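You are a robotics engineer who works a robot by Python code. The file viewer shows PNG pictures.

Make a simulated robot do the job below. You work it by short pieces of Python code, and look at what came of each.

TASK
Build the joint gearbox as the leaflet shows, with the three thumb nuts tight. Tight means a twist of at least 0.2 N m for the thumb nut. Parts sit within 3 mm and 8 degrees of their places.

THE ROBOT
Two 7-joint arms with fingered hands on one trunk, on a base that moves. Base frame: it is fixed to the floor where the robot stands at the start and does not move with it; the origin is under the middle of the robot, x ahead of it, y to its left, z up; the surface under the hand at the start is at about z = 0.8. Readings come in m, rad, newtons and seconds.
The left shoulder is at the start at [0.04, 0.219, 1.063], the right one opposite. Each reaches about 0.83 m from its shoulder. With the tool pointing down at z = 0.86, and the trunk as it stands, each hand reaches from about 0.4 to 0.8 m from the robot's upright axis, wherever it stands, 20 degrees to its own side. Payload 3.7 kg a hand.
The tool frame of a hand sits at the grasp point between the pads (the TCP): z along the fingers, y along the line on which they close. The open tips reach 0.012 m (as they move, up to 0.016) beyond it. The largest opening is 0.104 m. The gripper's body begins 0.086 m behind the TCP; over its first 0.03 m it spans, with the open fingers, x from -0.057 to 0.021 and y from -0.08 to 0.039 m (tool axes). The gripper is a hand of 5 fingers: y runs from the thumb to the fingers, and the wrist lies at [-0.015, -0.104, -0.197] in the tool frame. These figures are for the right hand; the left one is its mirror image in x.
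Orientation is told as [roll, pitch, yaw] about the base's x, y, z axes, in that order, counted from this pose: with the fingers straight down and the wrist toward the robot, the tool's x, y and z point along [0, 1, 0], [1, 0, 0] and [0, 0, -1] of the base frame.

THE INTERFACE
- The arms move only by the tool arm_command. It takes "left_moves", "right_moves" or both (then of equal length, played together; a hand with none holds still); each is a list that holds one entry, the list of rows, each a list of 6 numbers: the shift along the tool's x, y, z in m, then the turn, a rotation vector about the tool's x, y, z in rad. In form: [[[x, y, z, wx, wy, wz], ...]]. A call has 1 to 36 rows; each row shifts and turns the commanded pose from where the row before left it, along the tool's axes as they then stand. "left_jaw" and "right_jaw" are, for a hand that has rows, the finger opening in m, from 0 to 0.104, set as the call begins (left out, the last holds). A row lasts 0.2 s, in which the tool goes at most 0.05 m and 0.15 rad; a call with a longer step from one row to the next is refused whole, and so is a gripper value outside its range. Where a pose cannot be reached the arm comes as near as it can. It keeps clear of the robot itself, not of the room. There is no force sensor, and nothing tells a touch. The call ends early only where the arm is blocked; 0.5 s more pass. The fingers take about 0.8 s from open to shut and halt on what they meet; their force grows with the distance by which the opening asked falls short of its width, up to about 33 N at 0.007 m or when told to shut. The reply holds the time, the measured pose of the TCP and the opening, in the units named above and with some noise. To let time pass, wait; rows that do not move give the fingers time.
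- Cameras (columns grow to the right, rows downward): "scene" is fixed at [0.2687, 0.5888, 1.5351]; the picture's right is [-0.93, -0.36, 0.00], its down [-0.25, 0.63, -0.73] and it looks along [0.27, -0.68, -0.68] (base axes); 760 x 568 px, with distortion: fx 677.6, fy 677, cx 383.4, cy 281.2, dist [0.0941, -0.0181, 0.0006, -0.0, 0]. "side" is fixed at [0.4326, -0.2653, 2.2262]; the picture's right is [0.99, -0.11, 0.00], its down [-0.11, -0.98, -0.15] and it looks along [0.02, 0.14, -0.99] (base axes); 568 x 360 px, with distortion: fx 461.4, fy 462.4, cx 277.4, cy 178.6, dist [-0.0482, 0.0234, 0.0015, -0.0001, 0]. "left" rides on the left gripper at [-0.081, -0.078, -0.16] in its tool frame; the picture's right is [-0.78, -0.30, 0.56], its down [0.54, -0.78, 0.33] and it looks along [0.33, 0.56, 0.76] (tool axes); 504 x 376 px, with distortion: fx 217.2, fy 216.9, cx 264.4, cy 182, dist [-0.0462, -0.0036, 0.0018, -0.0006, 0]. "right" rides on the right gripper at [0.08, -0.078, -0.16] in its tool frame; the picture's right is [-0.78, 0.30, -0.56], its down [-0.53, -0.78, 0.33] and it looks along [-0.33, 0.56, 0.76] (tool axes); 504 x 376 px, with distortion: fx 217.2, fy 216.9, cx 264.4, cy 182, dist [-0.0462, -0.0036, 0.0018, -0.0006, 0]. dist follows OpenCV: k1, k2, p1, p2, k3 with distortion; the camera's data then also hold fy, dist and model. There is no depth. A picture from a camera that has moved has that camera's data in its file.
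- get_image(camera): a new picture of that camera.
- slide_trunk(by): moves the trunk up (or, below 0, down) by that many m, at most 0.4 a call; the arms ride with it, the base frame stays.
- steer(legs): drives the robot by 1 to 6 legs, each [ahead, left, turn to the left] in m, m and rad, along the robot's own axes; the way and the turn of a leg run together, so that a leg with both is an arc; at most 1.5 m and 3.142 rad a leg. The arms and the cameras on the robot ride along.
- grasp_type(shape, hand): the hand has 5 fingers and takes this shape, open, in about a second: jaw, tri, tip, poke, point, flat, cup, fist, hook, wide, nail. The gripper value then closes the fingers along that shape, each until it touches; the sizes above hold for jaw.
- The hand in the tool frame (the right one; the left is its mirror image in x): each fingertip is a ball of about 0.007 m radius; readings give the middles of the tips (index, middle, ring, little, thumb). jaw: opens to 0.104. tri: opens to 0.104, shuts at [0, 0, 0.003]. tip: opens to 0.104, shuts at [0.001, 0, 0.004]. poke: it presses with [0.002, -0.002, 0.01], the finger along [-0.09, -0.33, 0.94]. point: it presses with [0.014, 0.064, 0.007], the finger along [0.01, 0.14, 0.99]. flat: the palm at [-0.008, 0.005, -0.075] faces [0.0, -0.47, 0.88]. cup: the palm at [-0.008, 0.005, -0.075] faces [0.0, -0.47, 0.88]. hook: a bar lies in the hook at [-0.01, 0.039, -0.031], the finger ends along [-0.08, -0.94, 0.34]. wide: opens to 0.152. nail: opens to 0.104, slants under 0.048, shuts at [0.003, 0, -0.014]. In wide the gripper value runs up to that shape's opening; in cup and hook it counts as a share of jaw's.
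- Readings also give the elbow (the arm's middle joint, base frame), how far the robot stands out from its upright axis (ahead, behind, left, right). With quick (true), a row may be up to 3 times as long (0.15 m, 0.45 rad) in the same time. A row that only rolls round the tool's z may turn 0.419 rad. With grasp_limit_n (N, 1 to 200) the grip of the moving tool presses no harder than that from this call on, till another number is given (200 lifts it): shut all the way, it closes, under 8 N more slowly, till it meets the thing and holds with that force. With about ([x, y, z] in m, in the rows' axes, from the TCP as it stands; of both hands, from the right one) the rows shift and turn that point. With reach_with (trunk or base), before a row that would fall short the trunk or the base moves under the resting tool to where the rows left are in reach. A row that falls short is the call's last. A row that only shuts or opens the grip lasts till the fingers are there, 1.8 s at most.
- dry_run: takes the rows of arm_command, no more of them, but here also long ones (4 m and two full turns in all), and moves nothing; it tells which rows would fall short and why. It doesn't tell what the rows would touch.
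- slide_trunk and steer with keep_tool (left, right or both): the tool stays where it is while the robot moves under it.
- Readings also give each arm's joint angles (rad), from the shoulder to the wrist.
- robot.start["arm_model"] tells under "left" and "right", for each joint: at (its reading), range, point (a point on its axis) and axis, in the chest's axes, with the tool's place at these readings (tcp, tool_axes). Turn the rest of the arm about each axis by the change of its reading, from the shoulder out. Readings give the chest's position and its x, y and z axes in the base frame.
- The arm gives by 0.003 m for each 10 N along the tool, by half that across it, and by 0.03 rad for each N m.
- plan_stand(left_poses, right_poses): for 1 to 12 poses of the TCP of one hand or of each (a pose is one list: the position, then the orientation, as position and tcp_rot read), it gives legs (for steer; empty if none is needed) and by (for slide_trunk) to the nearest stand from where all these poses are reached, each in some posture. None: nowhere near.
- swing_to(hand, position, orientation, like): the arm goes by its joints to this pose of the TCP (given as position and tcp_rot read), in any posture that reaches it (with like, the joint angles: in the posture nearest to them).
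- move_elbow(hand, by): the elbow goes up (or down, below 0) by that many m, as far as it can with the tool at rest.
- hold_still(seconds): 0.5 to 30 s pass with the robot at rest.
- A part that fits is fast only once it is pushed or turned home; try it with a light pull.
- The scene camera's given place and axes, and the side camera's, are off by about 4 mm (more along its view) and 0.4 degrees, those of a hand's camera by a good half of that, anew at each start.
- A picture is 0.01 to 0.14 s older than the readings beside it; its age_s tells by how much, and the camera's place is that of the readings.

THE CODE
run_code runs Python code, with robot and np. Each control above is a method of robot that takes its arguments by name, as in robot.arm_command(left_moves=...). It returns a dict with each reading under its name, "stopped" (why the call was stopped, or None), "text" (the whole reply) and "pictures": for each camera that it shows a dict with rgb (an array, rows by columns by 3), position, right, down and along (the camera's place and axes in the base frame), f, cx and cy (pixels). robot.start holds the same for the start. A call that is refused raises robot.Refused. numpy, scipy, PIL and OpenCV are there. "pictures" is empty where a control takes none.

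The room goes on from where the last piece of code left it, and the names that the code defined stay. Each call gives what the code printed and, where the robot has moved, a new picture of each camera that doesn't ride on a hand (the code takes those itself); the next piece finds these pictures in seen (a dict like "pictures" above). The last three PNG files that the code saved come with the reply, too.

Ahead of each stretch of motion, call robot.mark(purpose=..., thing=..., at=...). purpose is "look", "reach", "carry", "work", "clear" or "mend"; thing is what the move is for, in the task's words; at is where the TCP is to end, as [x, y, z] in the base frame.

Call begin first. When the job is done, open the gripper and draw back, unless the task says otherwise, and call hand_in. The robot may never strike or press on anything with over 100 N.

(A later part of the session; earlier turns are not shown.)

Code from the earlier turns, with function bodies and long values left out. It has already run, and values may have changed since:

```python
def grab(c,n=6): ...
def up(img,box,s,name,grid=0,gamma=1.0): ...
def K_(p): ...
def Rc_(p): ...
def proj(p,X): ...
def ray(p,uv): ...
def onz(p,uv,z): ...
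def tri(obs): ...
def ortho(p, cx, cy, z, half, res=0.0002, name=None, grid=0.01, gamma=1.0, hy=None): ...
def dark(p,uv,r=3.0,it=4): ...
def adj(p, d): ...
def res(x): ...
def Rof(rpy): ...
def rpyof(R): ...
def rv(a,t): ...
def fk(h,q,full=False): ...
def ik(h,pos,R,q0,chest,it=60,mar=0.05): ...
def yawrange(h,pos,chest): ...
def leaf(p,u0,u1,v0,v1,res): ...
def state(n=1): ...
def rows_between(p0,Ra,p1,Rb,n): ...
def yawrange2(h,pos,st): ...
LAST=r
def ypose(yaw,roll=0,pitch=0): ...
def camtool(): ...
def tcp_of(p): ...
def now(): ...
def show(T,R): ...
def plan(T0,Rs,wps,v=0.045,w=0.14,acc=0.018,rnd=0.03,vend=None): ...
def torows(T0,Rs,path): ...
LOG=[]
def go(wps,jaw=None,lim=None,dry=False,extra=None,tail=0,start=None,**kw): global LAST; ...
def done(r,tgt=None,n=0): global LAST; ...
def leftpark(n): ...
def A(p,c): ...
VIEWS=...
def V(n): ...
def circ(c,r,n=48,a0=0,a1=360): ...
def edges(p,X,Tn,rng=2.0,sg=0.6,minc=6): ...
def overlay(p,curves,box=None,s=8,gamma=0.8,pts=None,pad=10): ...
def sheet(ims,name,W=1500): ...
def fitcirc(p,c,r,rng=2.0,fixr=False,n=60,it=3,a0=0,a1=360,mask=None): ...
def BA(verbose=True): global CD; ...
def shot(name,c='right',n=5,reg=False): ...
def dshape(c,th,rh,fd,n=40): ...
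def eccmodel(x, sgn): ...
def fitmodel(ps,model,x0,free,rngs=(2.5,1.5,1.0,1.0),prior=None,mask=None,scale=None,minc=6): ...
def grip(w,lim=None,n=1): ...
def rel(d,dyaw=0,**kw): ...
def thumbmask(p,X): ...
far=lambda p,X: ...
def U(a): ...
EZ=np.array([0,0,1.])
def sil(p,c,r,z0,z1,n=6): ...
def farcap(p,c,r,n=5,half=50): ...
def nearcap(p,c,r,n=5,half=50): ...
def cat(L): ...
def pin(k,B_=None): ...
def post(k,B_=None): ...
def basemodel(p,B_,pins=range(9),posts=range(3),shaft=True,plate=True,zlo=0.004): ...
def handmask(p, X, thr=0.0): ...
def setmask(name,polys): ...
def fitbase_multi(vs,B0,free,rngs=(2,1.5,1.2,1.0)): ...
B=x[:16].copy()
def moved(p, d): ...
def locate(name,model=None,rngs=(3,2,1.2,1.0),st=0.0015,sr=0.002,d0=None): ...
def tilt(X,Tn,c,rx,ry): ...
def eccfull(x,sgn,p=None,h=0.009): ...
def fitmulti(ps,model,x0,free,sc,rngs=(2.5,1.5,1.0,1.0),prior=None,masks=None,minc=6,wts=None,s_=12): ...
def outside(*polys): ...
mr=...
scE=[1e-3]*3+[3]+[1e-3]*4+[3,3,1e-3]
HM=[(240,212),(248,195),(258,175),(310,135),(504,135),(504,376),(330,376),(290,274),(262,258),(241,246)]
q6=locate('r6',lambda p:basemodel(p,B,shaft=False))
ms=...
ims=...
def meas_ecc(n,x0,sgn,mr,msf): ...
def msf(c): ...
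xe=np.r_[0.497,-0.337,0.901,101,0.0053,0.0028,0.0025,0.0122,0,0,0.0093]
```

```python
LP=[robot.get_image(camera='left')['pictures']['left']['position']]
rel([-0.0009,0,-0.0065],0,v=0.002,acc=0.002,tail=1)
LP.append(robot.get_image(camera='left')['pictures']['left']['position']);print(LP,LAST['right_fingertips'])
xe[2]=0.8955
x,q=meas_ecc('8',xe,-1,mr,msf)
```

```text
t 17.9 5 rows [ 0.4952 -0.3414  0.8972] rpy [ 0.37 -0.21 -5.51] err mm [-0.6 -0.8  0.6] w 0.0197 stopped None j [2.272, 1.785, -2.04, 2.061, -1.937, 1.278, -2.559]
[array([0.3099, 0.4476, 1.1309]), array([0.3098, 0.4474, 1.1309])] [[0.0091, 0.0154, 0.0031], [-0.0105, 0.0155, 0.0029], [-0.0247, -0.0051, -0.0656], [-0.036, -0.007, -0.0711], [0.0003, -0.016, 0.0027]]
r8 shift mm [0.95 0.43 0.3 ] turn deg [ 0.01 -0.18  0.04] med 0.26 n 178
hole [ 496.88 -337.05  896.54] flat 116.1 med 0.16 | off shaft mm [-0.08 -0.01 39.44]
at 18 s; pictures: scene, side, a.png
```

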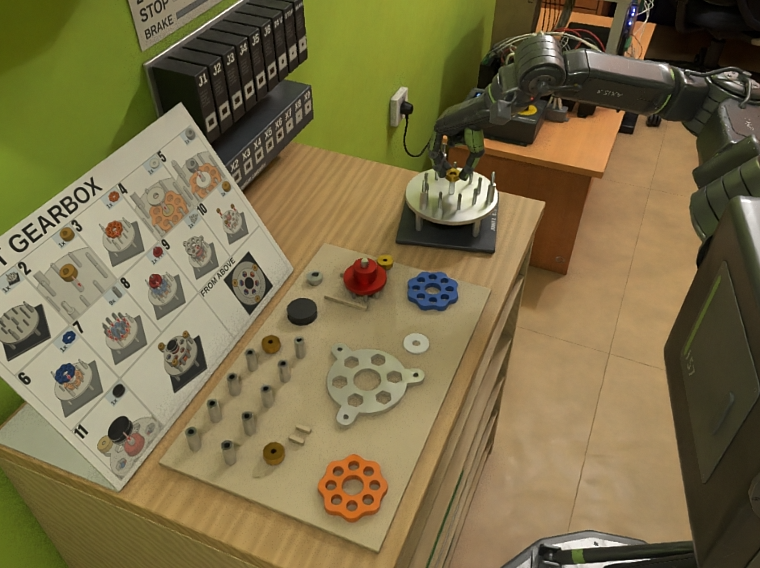

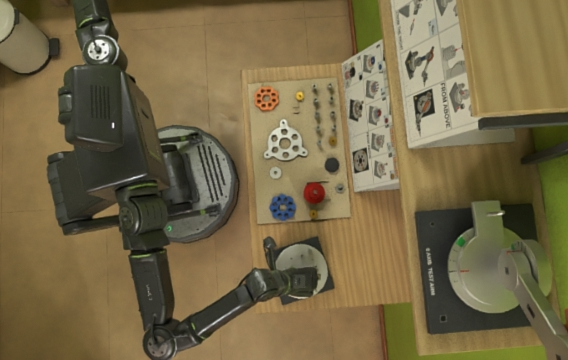

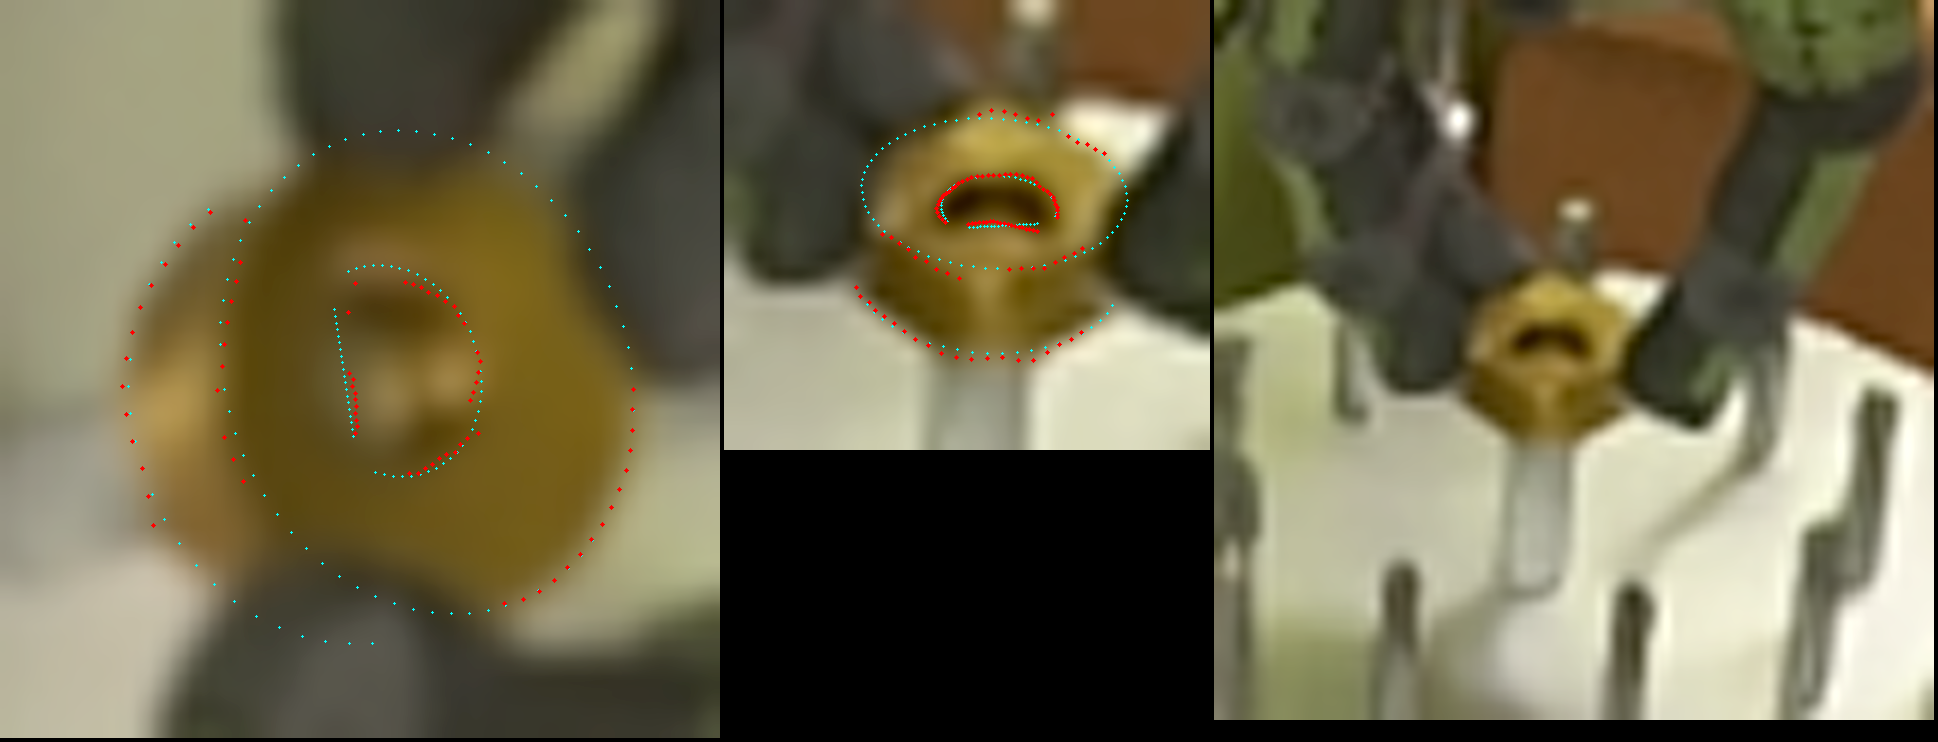

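```python
def intool(name_s,name_r,uv,axis,val):
    p=V(name_s);T,R=tcp_of(VIEWS[name_r][0]);o=R.T@(p['position']-T);d=R.T@ray(p,uv)[0];return o+d*(val-o[axis])/d[axis]
for uv in [(352,251),(369,247.5),(372,235),(372,222)]:
    print(uv,[np.round(intool('s3','r3',uv,1,y)*1e3) for y in (0.0,0.02,0.04)])
T,R=now();print('post A top in tool',R.T@(post(0)+EZ*B[12]-T))
up(V('s8')['rgb'],(415,95,515,215),9,'a.png',grid=10,gamma=0.55)
up(V('s2')['rgb'],(270,160,370,260),9,'b.png',grid=10,gamma=0.55)
up(V('s3')['rgb'],(290,190,390,290),9,'c.png',grid=10,gamma=0.55)
```

```text
(352, 251) [array([-28.,   0., -32.]), array([-16.,  20., -12.]), array([-5., 40.,  8.])]
(369, 247.5) [array([-57.,   0., -50.]), array([-47.,  20., -31.]), array([-37.,  40., -12.])]
(372, 235) [array([-63.,   0., -76.]), array([-53.,  20., -58.]), array([-42.,  40., -39.])]
(372, 222) [array([ -63.,    0., -101.]), array([-53.,  20., -83.]), array([-43.,  40., -65.])]
post A top in tool [-0.048   0.0412 -0.0164]
at 18 s; pictures: a.png, b.png, c.png
```

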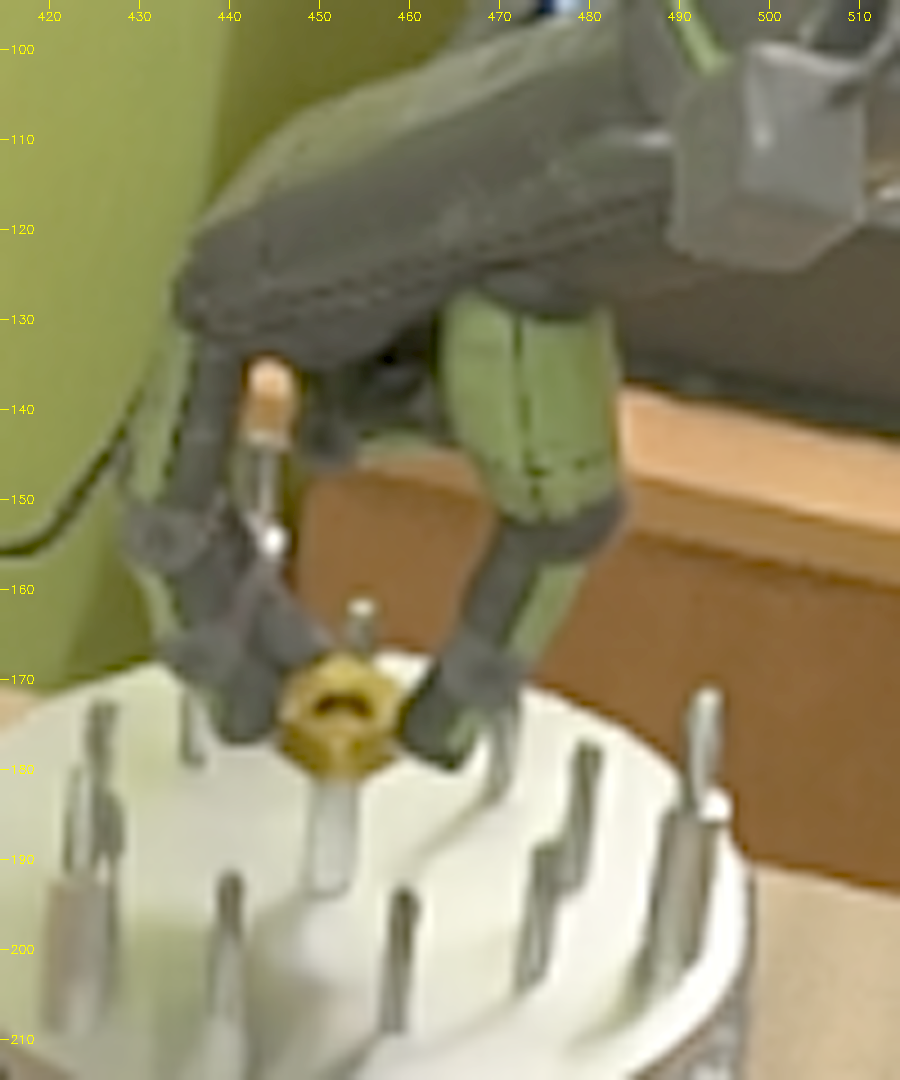

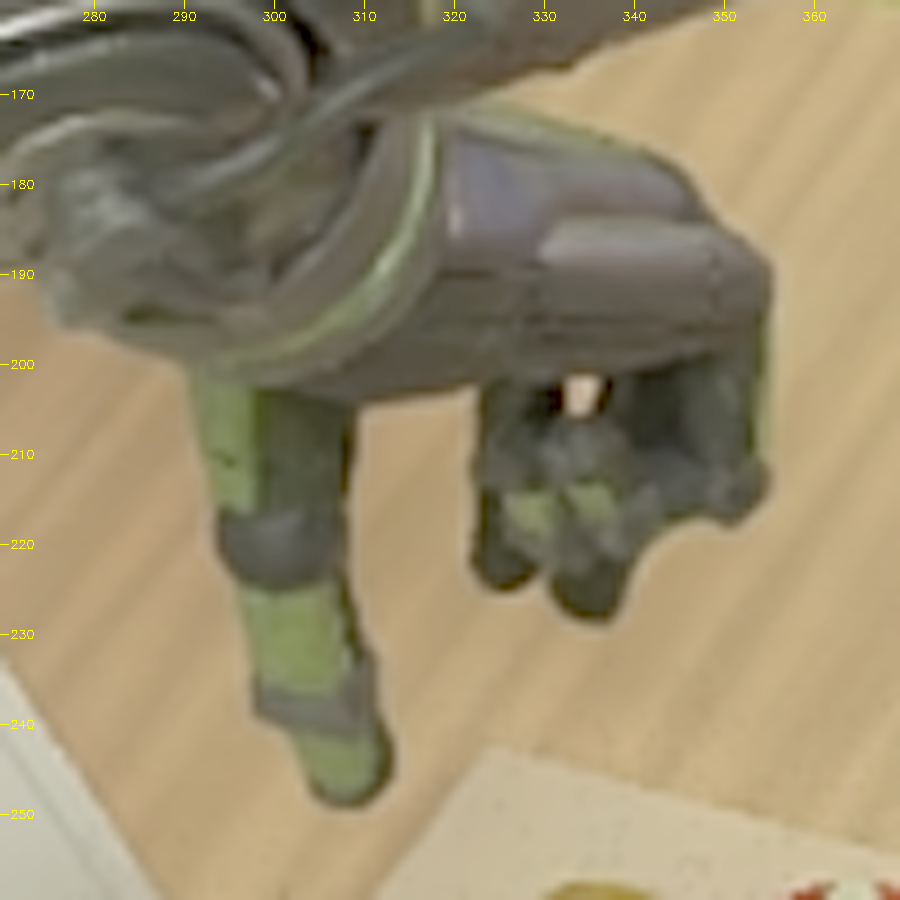

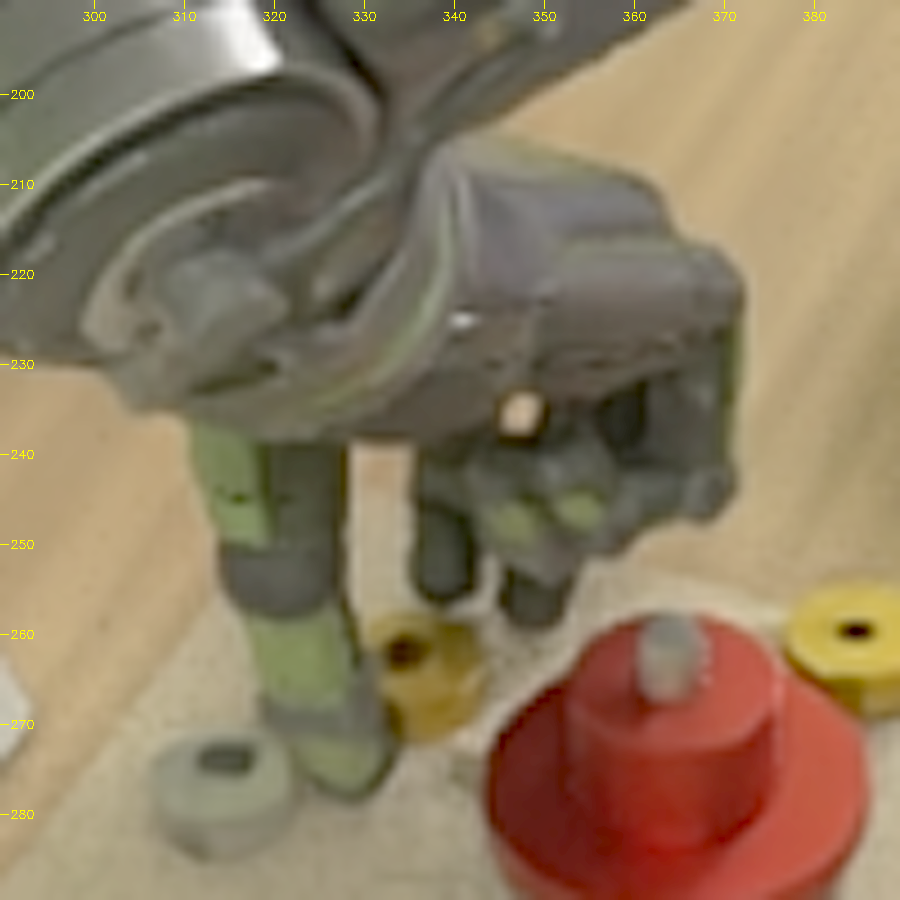

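```python
robot.mark(purpose='carry',thing='brass eccentric',at=[0.495,-0.341,0.869])
rel([0,0,-0.0285],0,v=0.006,acc=0.003,tail=1)
print(LAST['right_fingertips'])
xe[2]=0.868
x,q=meas_ecc('9',xe,-1,mr,msf)
```

```text
t 19.4 7 rows [ 0.4961 -0.3415  0.8695] rpy [ 0.33 -0.37 -5.51] err mm [ 0.8 -0.1  0.9] w 0.0198 stopped None j [2.292, 1.813, -2.15, 2.072, -2.004, 1.206, -2.539]
[[0.0091, 0.0154, 0.0031], [-0.0105, 0.0155, 0.0029], [-0.0247, -0.0051, -0.0656], [-0.036, -0.007, -0.0711], [0.0003, -0.016, 0.0027]]
r9 shift mm [-0.2   1.34 -0.52] turn deg [ 0.01  0.   -0.07] med 0.23 n 161
hole [ 498.55 -336.92  867.69] flat 61.6 med 0.28 | off shaft mm [ 1.6   0.12 10.59]
at 19 s; pictures: scene, side, a.png
```

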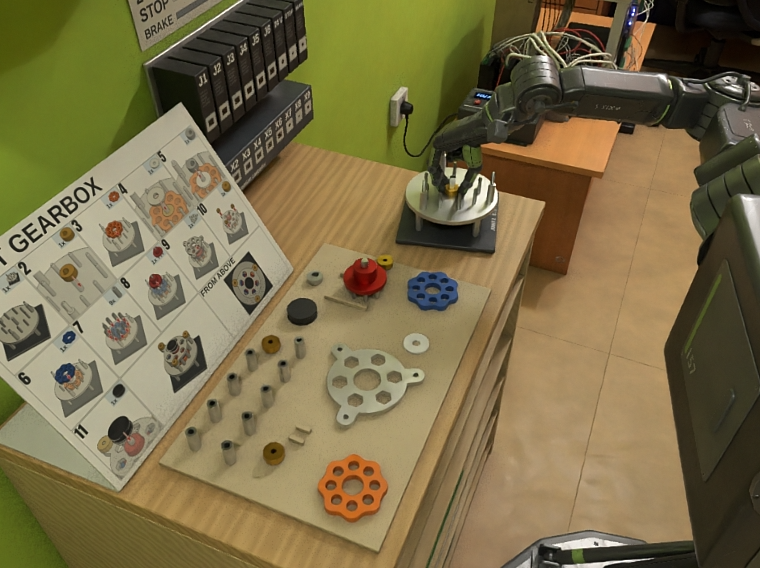

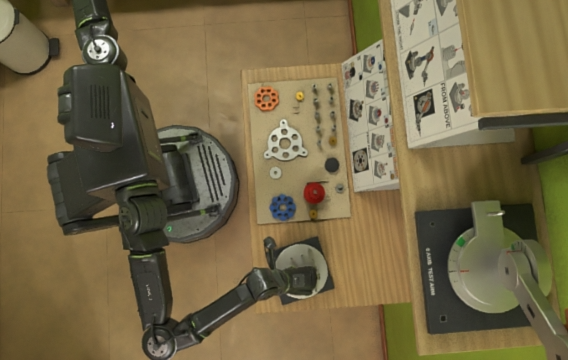

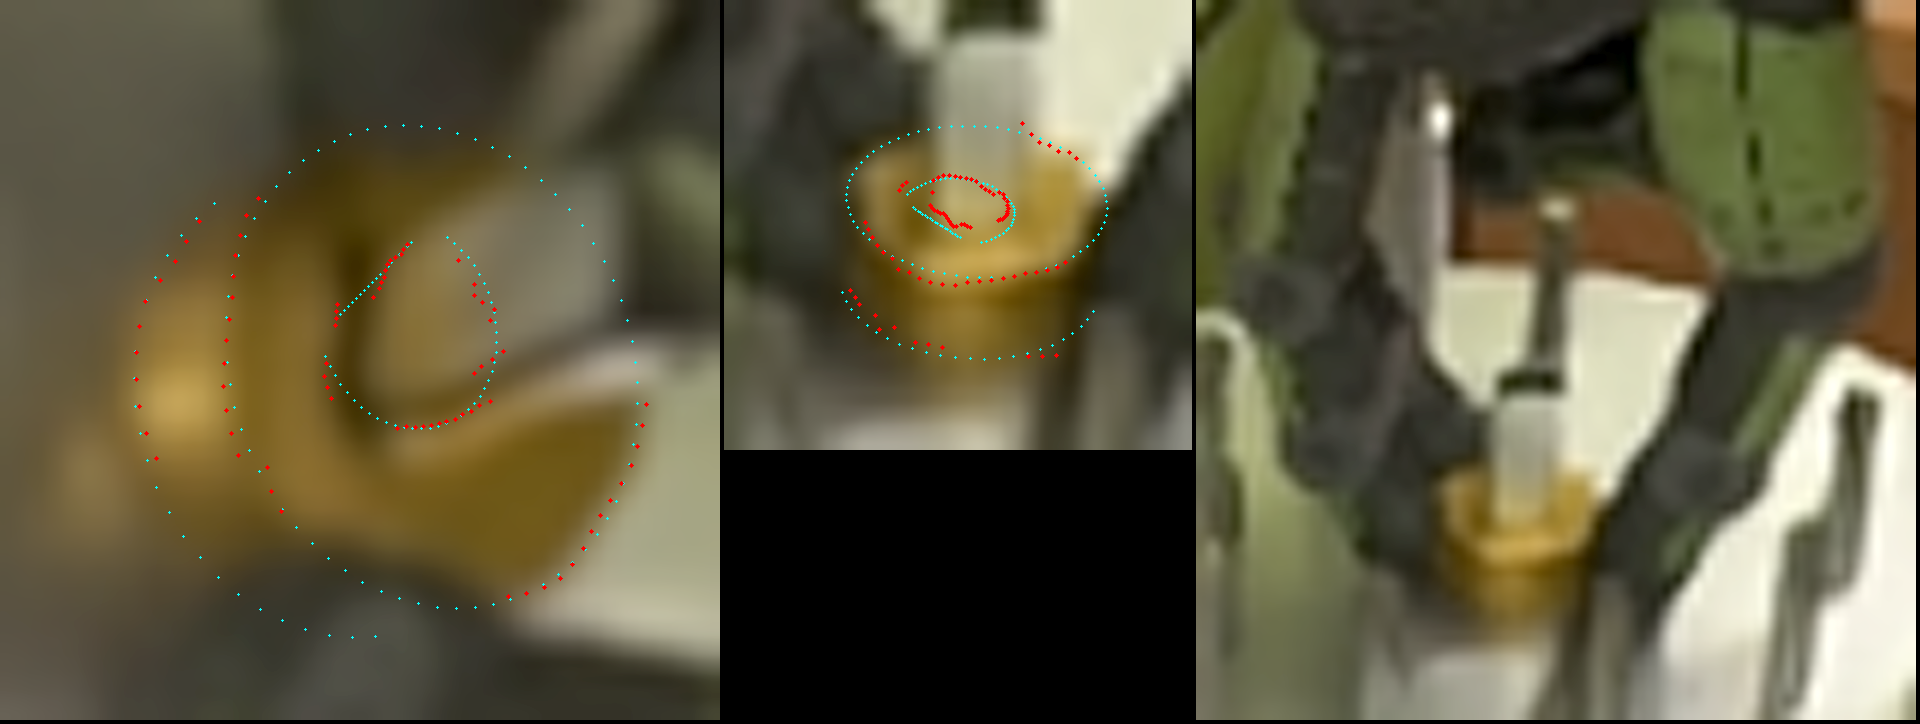

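```python
def cyc(c,th,R=0.046,rr=0.0072,e=0.0025,n=160):
    # valley at direction th
    t=np.linspace(0,2*np.pi,n,endpoint=False)+0.01
    z=R*np.exp(1j*t)-e*np.exp(9j*t);dz=1j*R*np.exp(1j*t)-9j*e*np.exp(9j*t);tn=dz/np.abs(dz)
    z=(z+1j*tn*rr)*np.exp(1j*np.radians(th));tn=tn*np.exp(1j*np.radians(th))
    return np.c_[c[0]+z.real,c[1]+z.imag,np.full(n,c[2])],np.c_[tn.real,tn.imag,0*t]
# x: cx,cy,z,hole direction, rr, e, Rholes, rhole, rcentre, tiltx, tilty
def disc(x,blue,outer=True,centre=True):
    L=[circ(x[:3]+x[6]*U(x[3]+45*k),x[7],16) for k in range(8)]
    if centre: L.append(circ(x[:3],x[8],32))
    if outer: L.append(cyc(x[:3],x[3]+(0 if blue else 22.5),0.046,x[4],x[5]))
    return tilt(*cat(L),x[:3],x[9],x[10])
scD=[1e-3]*3+[1]+[1e-3]*5+[2,2]
xo,m,ims=fitmulti([V('s5'),V('l0'),V('l1')],lambda x,p:disc(x,False),[0.451,0.2078,0.8163,21,0.0072,0.0025,0.026,0.0065,0.0128,0,0],range(9),scD,s_=8);print(xo*[1e3,1e3,1e3,1,1e3,1e3,1e3,1e3,1e3,1,1],m)
xb,m,ims2=fitmulti([V('s5'),V('r0'),V('r1')],lambda x,p:disc(x,True),[0.465,-0.143,0.8163,17,0.0072,0.0025,0.026,0.0065,0.0128,0,0],range(9),scD,s_=8);print(xb*[1e3,1e3,1e3,1,1e3,1e3,1e3,1e3,1e3,1,1],m)
rel([0,0,-0.0025],tail=1)
robot.mark(purpose='clear',thing='brass eccentric',at=[0.496,-0.341,0.94])
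grip(0.031)
shot('r10');shot('s10','scene')
robot.mark(purpose='reach',thing='orange disc',at=[0.451,0.208,0.865])
T,R=now()
go([(T+[0,0,0.085],R),((0.47,-0.2,0.955),0),((0.451,0.19,0.92),xo[3]),((0.451,0.208,0.865),xo[3])],acc=0.015)
r=done(robot.grasp_type(shape='tip',hand='right'));print(r['right_fingertips'])
p=shot('r11');q=shot('s11','scene');shot('d11','side')
sheet(ims[:1]+ims2[:1]+[overlay(q,[],(400,140,505,230),8),overlay(p,[],(120,100,400,340),4)],'a.png',2000)
```

```text
[450.8277 207.7483 815.946   20.7414   7.6728   2.2803  25.5938   6.4498  13.0404   0.       0.    ] 0.16049958275723747
[ 465.1885 -142.6022  816.9785   18.2967    7.4372    2.1881   25.5027    6.1325   12.6346    0.        0.    ] 0.17137255745754187
t 19.9 2 rows [ 0.4962 -0.3415  0.8693] rpy [ 0.35 -0.39 -5.45] err mm [0.2 0.  2.3] w 0.0198 stopped None j [2.29, 1.813, -2.15, 2.07, -2.002, 1.201, -2.541]
t 21.1 0 rows [ 0.4954 -0.3392  0.8698] rpy [ 0.39 -0.28 -5.41] err mm None w 0.029 stopped None j [2.288, 1.812, -2.15, 2.07, -2.002, 1.199, -2.539]
t 25.5 17 rows [0.4507 0.2083 0.8605] rpy [ 0.13  0.15 20.79] err mm [-0.3  0.3 -4.5] w 0.0309 stopped None j [1.923, 0.126, -1.927, 1.887, -2.009, 1.192, -1.415]
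t 26.4 0 rows [0.4508 0.208  0.8605] rpy [ 0.11  0.16 20.8 ] err mm None w 0.0922 stopped None j [1.923, 0.127, -1.927, 1.887, -2.009, 1.192, -1.415]
[[0.0016, 0.0591, 0.0019], [-0.009, -0.0036, -0.043], [-0.0246, -0.007, -0.0556], [-0.0359, -0.0079, -0.0621], [0.0002, -0.0594, 0.0017]]
at 28 s; pictures: scene, side
```

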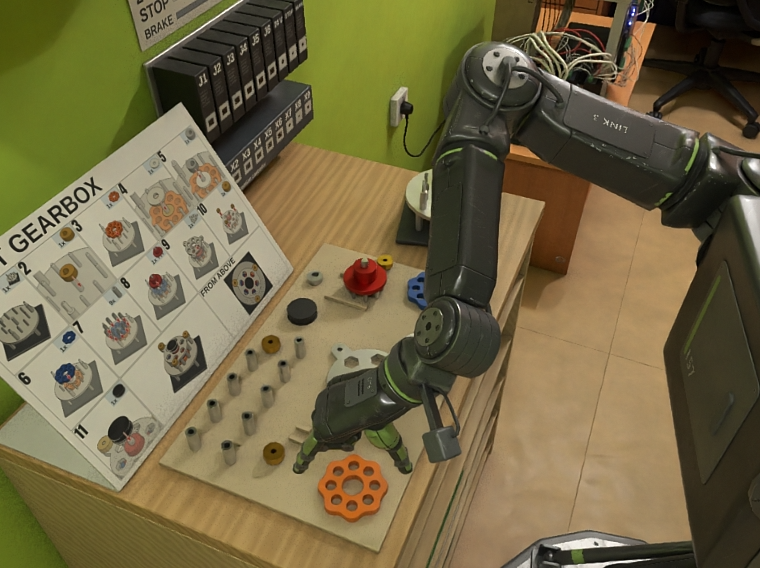

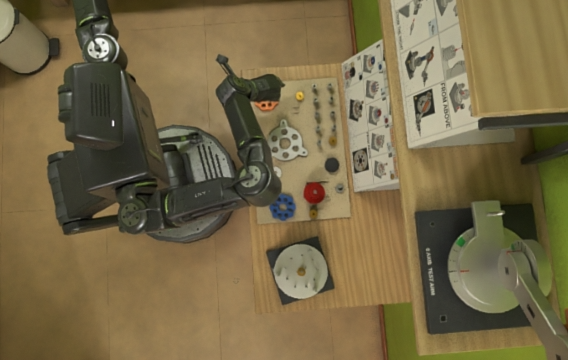

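```python
p=shot('r11b');print(show(*now()))
xo2,m,ims=fitmulti([p],lambda x,p:disc(x,False),xo,[0,1,3],scD,s_=7,rngs=(4,2,1,1));print(xo2*[1e3,1e3,1e3,1,1e3,1e3,1e3,1e3,1e3,1,1],m)
xo3,m,_=fitmulti([p],lambda x,p:disc(x,False),xo2,[0,1,3,4,5,6,7,8],scD,s_=7,rngs=(1.5,1,1));print(xo3*[1e3,1e3,1e3,1,1e3,1e3,1e3,1e3,1e3,1,1],m)
sheet([overlay(p,[disc(xo3,False)[0]],(140,130,340,340),4.5),overlay(V('s10'),[],(425,155,485,215),10),overlay(V('r10'),[],(215,180,305,270),7)],'a.png',1600)
```

```text
[0.4508 0.208  0.8605] rpy [ 0.11  0.16 20.8 ]
[452.2971 206.1802 815.946   20.6477   7.6728   2.2803  25.5938   6.4498  13.0404   0.       0.    ] 0.1307574138905003
[452.2911 206.1781 815.946   20.6763   7.6525   2.2831  25.5949   6.3603  12.9418   0.       0.    ] 0.1337787612832971
at 31 s; pictures: a.png
```

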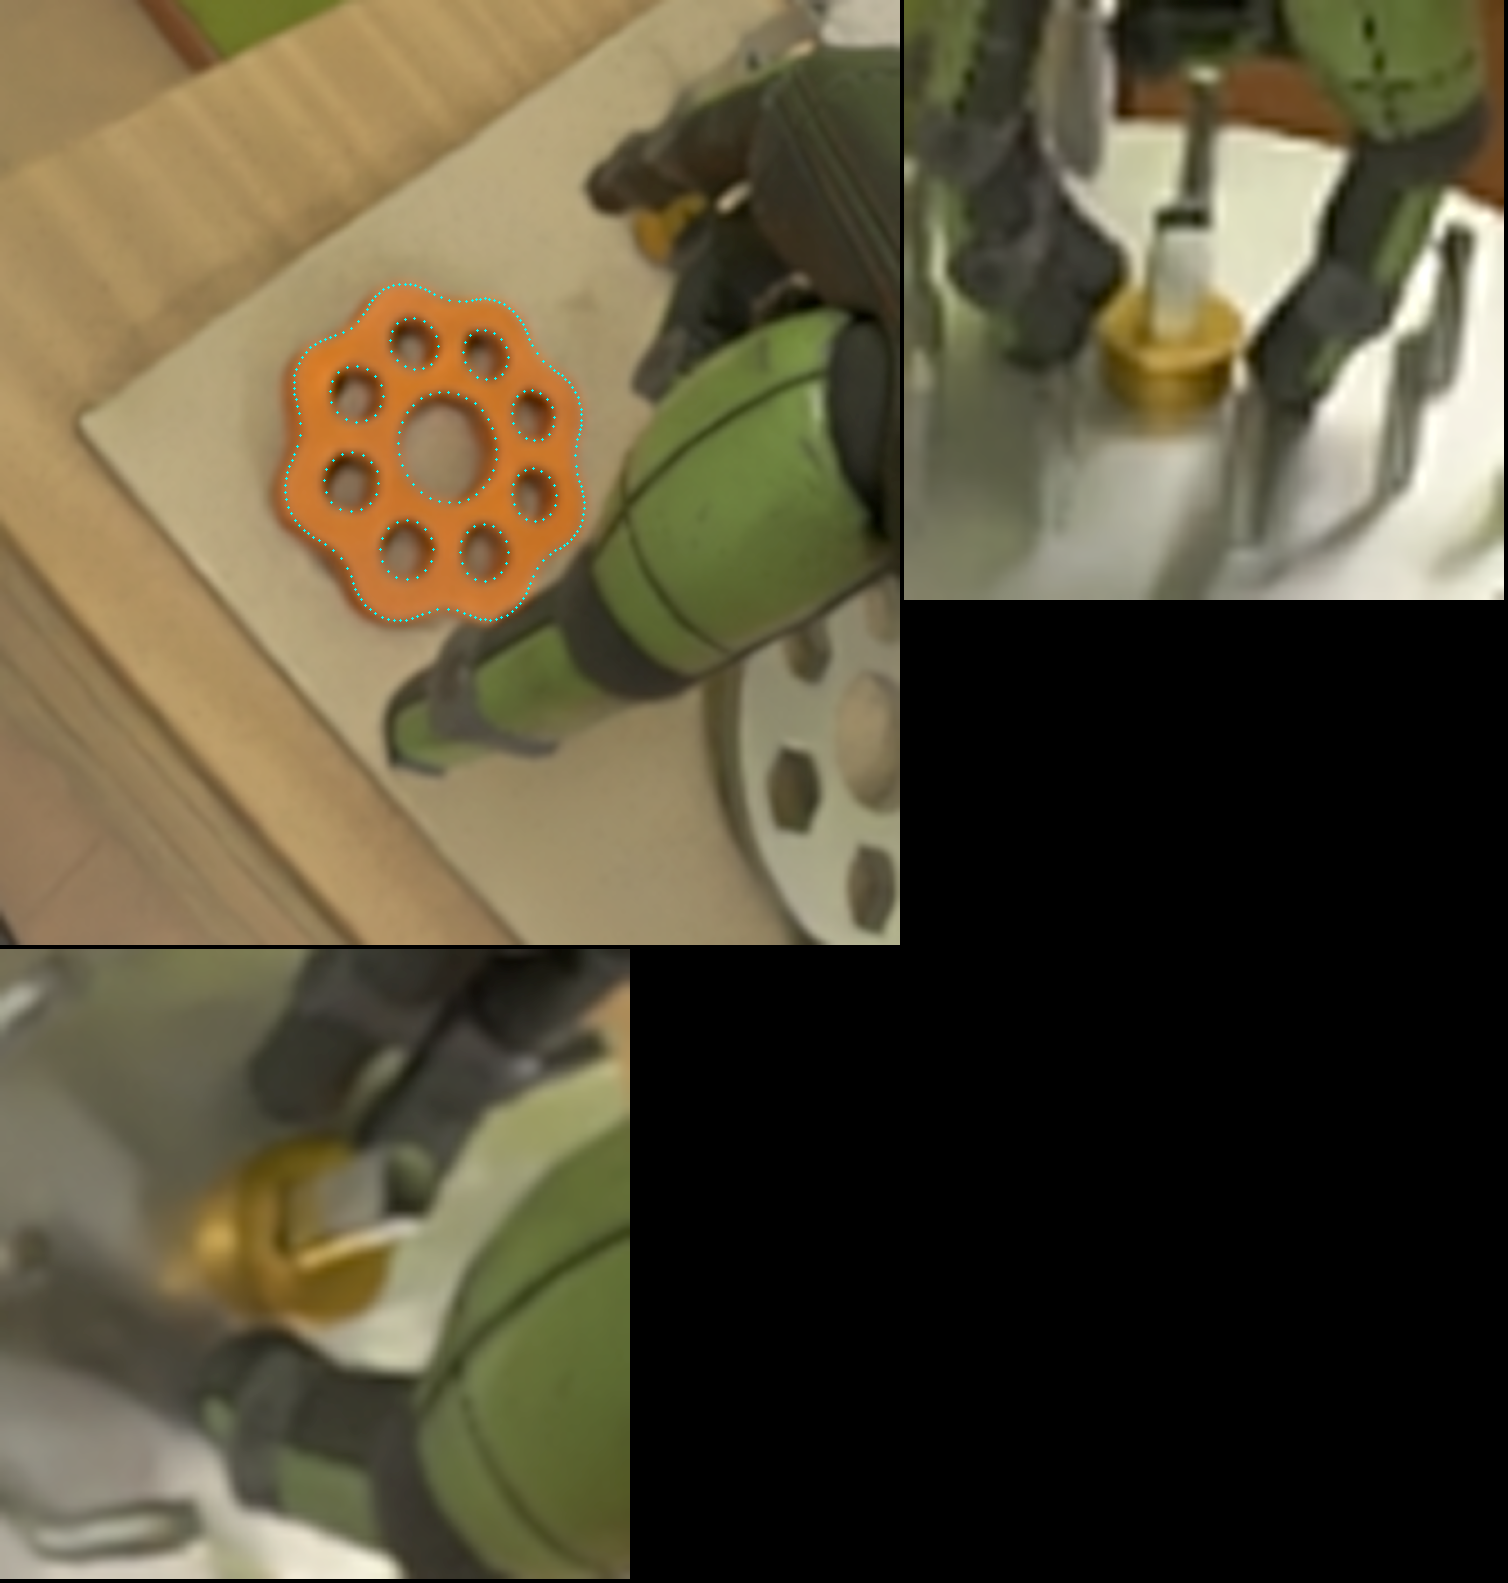

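```python
def ballc(p,c,r=0.007,n=40):
    d=c-p['position'];d/=np.linalg.norm(d);a=np.cross(d,EZ);a/=np.linalg.norm(a);b=np.cross(d,a);t=np.linspace(0,2*np.pi,n,endpoint=False)
    return c+r*(np.cos(t)[:,None]*a+np.sin(t)[:,None]*b)
TIPS={'r2':LOG[0]['right_fingertips'],'r3':LOG[1]['right_fingertips'],'r11b':LOG[-1]['right_fingertips'],'r10':LOG[-3]['right_fingertips']}
ims=[]
for v,sv in [('r2','s2'),('r3','s3'),('r11b','s11')]:
    T,R=tcp_of(VIEWS[v][0]);tp=[T+R@np.array(t) for t in TIPS[v]]
    for ids in ([0,1] if v!='r11b' else [0],[4]):
        ims.append(overlay(V(v),[ballc(V(v),tp[i]) for i in ids],s=9,gamma=0.6,pad=9))
    ims.append(overlay(V(sv),[ballc(V(sv),tp[i]) for i in ([0,1,4] if v!='r11b' else [0,4])],s=9 if v!='r11b' else 6,gamma=0.6,pad=9))
sheet(ims,'a.png',1500)
```

```text
at 31 s; pictures: a.png
```

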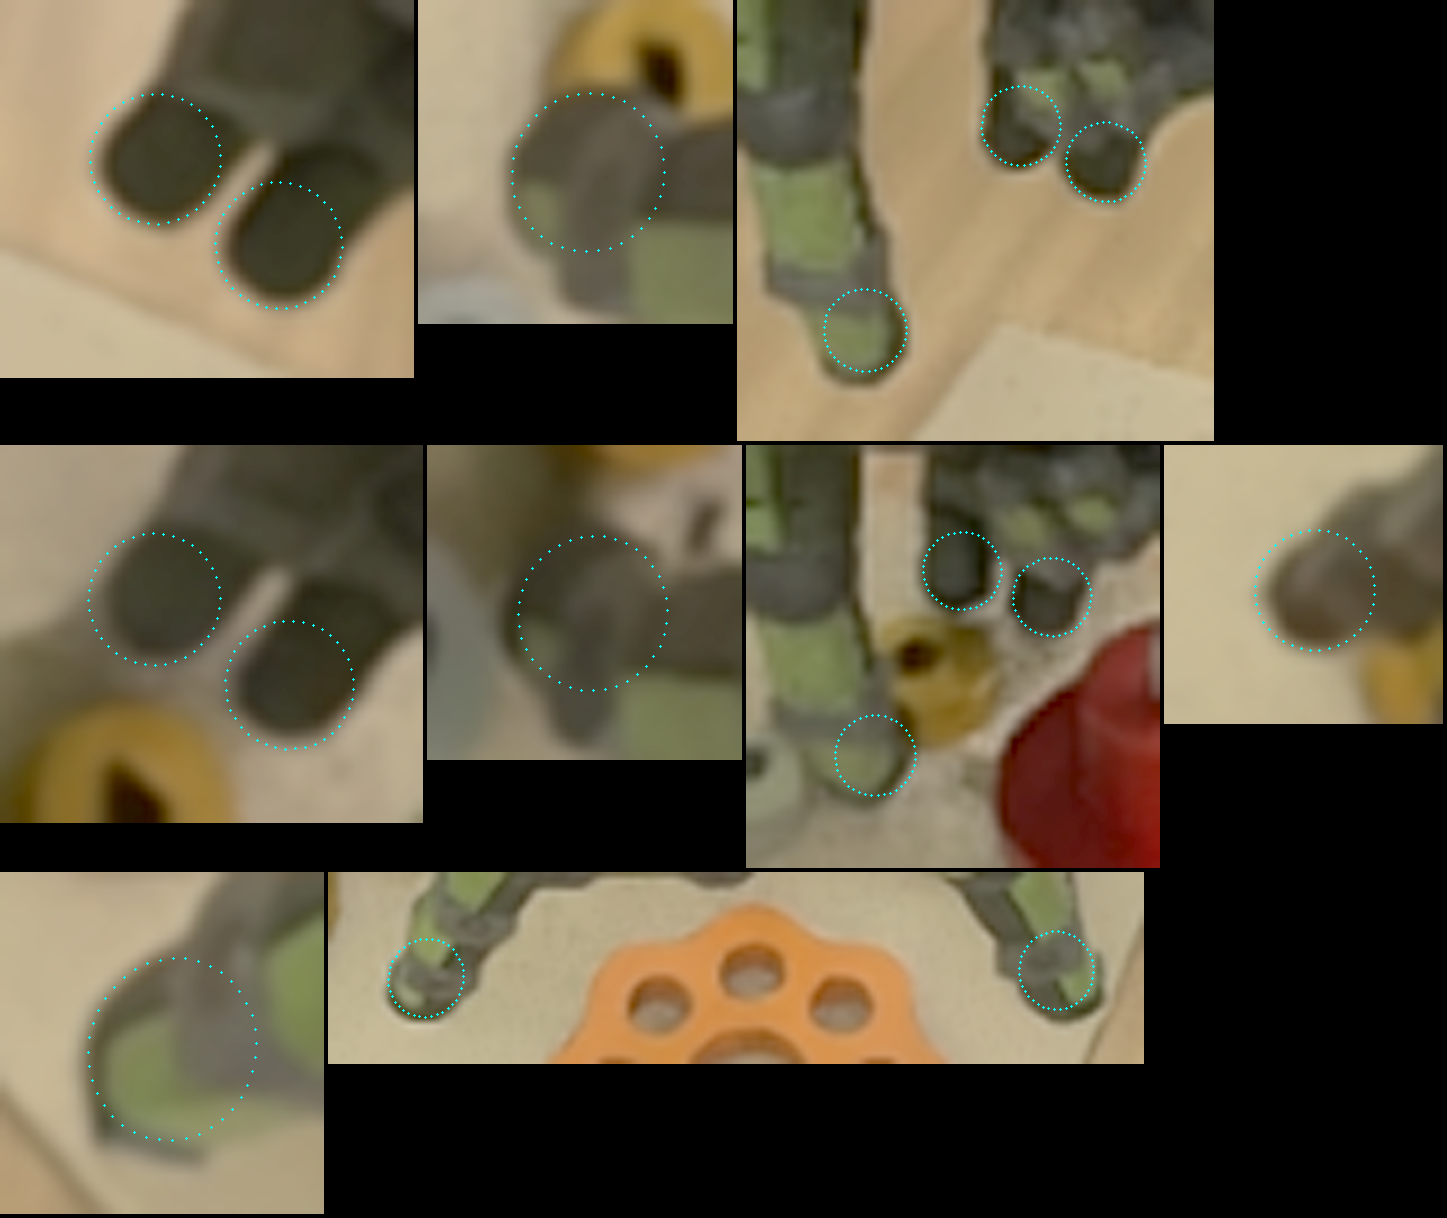

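```python
robot.mark(purpose='reach',thing='orange disc',at=[0.452,0.206,0.822])
go([((0.4523,0.2062,0.832),20.7)],jaw=0.0365,v=0.01,acc=0.006,tail=2)
tp=np.array(LAST['right_fingertips']);print(tp)
p=shot('r12');q=shot('s12','scene')
HMr=outside([(248,150),(330,100),(504,100),(504,376),(330,376),(262,275),(236,266),(236,243),(262,236),(280,205),(266,198),(250,200)])
x,m,ims=fitmulti([p],lambda x,p:disc(x,False),xo2,[0,1,3],scD,s_=7,rngs=(4,2,1,1),masks=[HMr]);print(x[:4]*[1e3,1e3,1e3,1],m)
T,R=now()
print('holes',x[:3]+x[6]*U(x[3]),x[:3]-x[6]*U(x[3]),'tips',T+R@tp[0],T+R@tp[4])
sheet([overlay(p,[disc(x,False)[0],ballc(p,T+R@tp[0],0.0062),ballc(p,T+R@tp[4],0.0078)],s=7),overlay(q,[],(300,430,410,530),7)],'a.png',1600)
```

```text
t 33.0 6 rows [0.452  0.2054 0.8316] rpy [ 0.08  0.24 20.82] err mm [-0.3 -0.8 -0.4] w 0.0349 stopped None j [1.88, 0.113, -1.986, 1.885, -2.082, 1.161, -1.363]
[[ 0.0011  0.0235  0.0047]
 [-0.0094 -0.004  -0.0465]
 [-0.0254 -0.0081 -0.0544]
 [-0.0359 -0.0079 -0.0621]
 [ 0.0001 -0.0262  0.0033]]
[452.3895 206.3043 815.946   20.8789] 0.1570161724349151
holes [0.4763 0.2154 0.8159] [0.4285 0.1972 0.8159] tips [0.4736 0.2148 0.8268] [0.4275 0.1962 0.8284]
at 33 s; pictures: scene, side, a.png
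```

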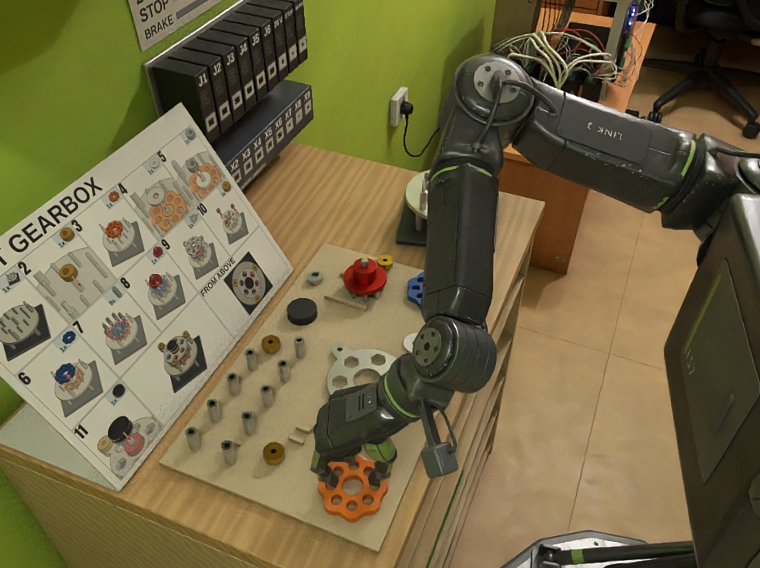

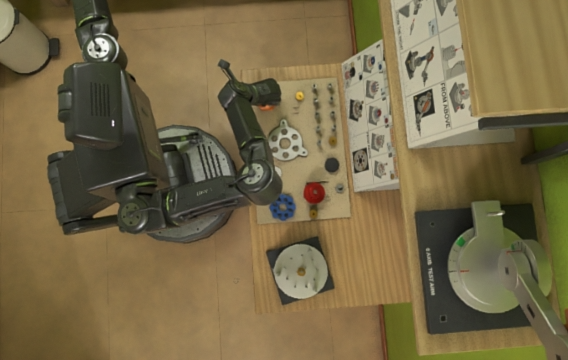

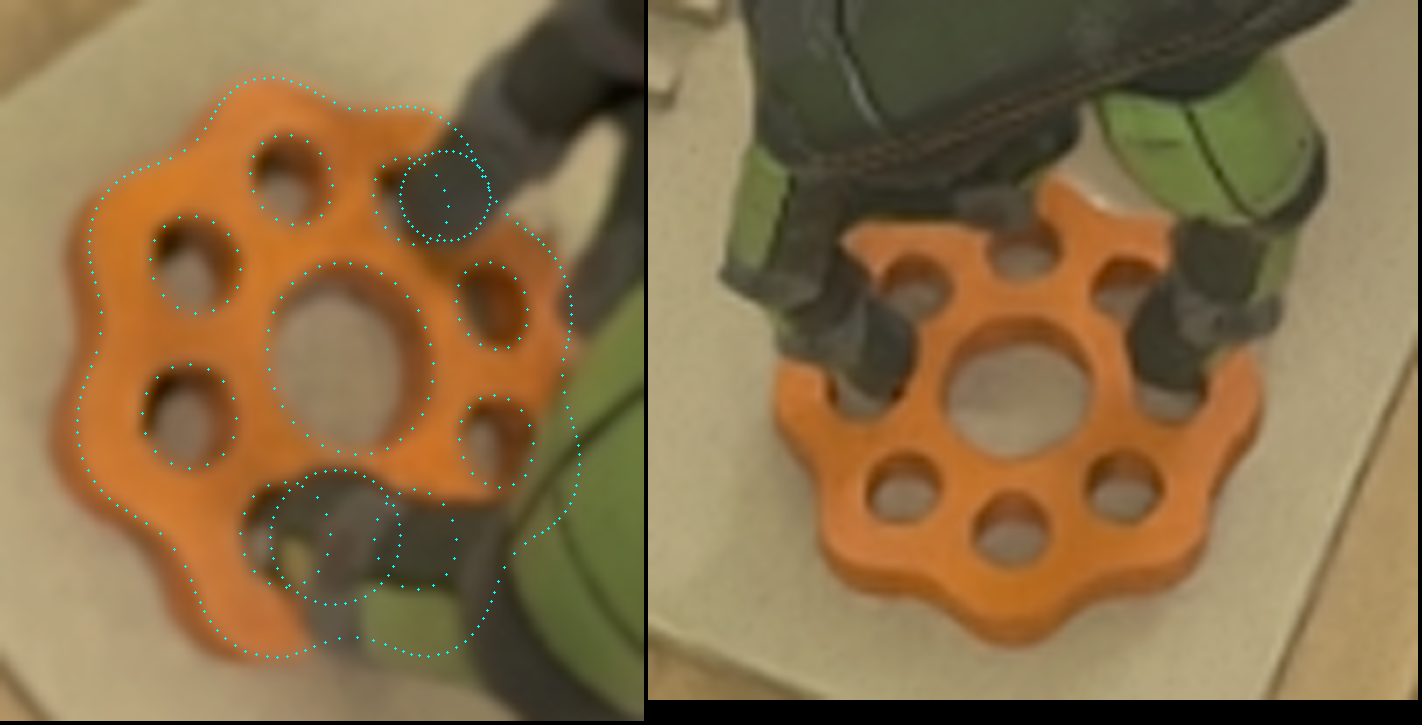

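```python
T,R=now()
go([(T+[0.0016,0.0008,-0.004],R),(T+[0.0016,0.0008,-0.0108],R)],v=0.004,acc=0.004,rnd=0.002)
print(LAST['right_fingertips'])
grip(0,10)
tp=np.array(LAST['right_fingertips']);print(tp)
p=shot('r13');q=shot('s13','scene')
x,m,ims=fitmulti([p],lambda x,p:disc(x,False),xo2,[0,1,3],scD,s_=7,rngs=(4,2,1,1),masks=[HMr]);print(x[:4]*[1e3,1e3,1e3,1],m)
T,R=now()
print('holes',x[:3]+x[6]*U(x[3]),x[:3]-x[6]*U(x[3]),'tips',T+R@tp[0],T+R@tp[4])
sheet([overlay(p,[disc(x,False)[0]],s=7),overlay(q,[],(300,430,410,530),7)],'a.png',1600)
```

```text
t 34.2 3 rows [0.454  0.2061 0.8287] rpy [-0.29  0.02 20.83] err mm [ 0.3 -0.   7.9] w 0.0362 stopped None j [1.871, 0.105, -1.993, 1.873, -2.089, 1.159, -1.367]
[[0.0007, 0.0251, 0.0042], [-0.0094, -0.004, -0.0465], [-0.0256, -0.0072, -0.0549], [-0.0359, -0.0077, -0.0617], [-0.0008, -0.0262, 0.0026]]
t 34.9 0 rows [0.4522 0.2068 0.8284] rpy [-0.28  0.12 20.74] err mm None w 0.0231 stopped None j [1.871, 0.105, -1.991, 1.873, -2.087, 1.161, -1.367]
[[ 0.0001  0.0188  0.0051]
 [-0.0094 -0.004  -0.0465]
 [-0.0256 -0.0072 -0.0549]
 [-0.0359 -0.0077 -0.0617]
 [-0.0008 -0.0262  0.0026]]
[452.494  206.5359 815.946   20.3581] 0.1680121580463712
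holes [0.4765 0.2154 0.8159] [0.4285 0.1976 0.8159] tips [0.4698 0.2135 0.8233] [0.428  0.1967 0.8259]
at 35 s; pictures: scene, side, a.png
```

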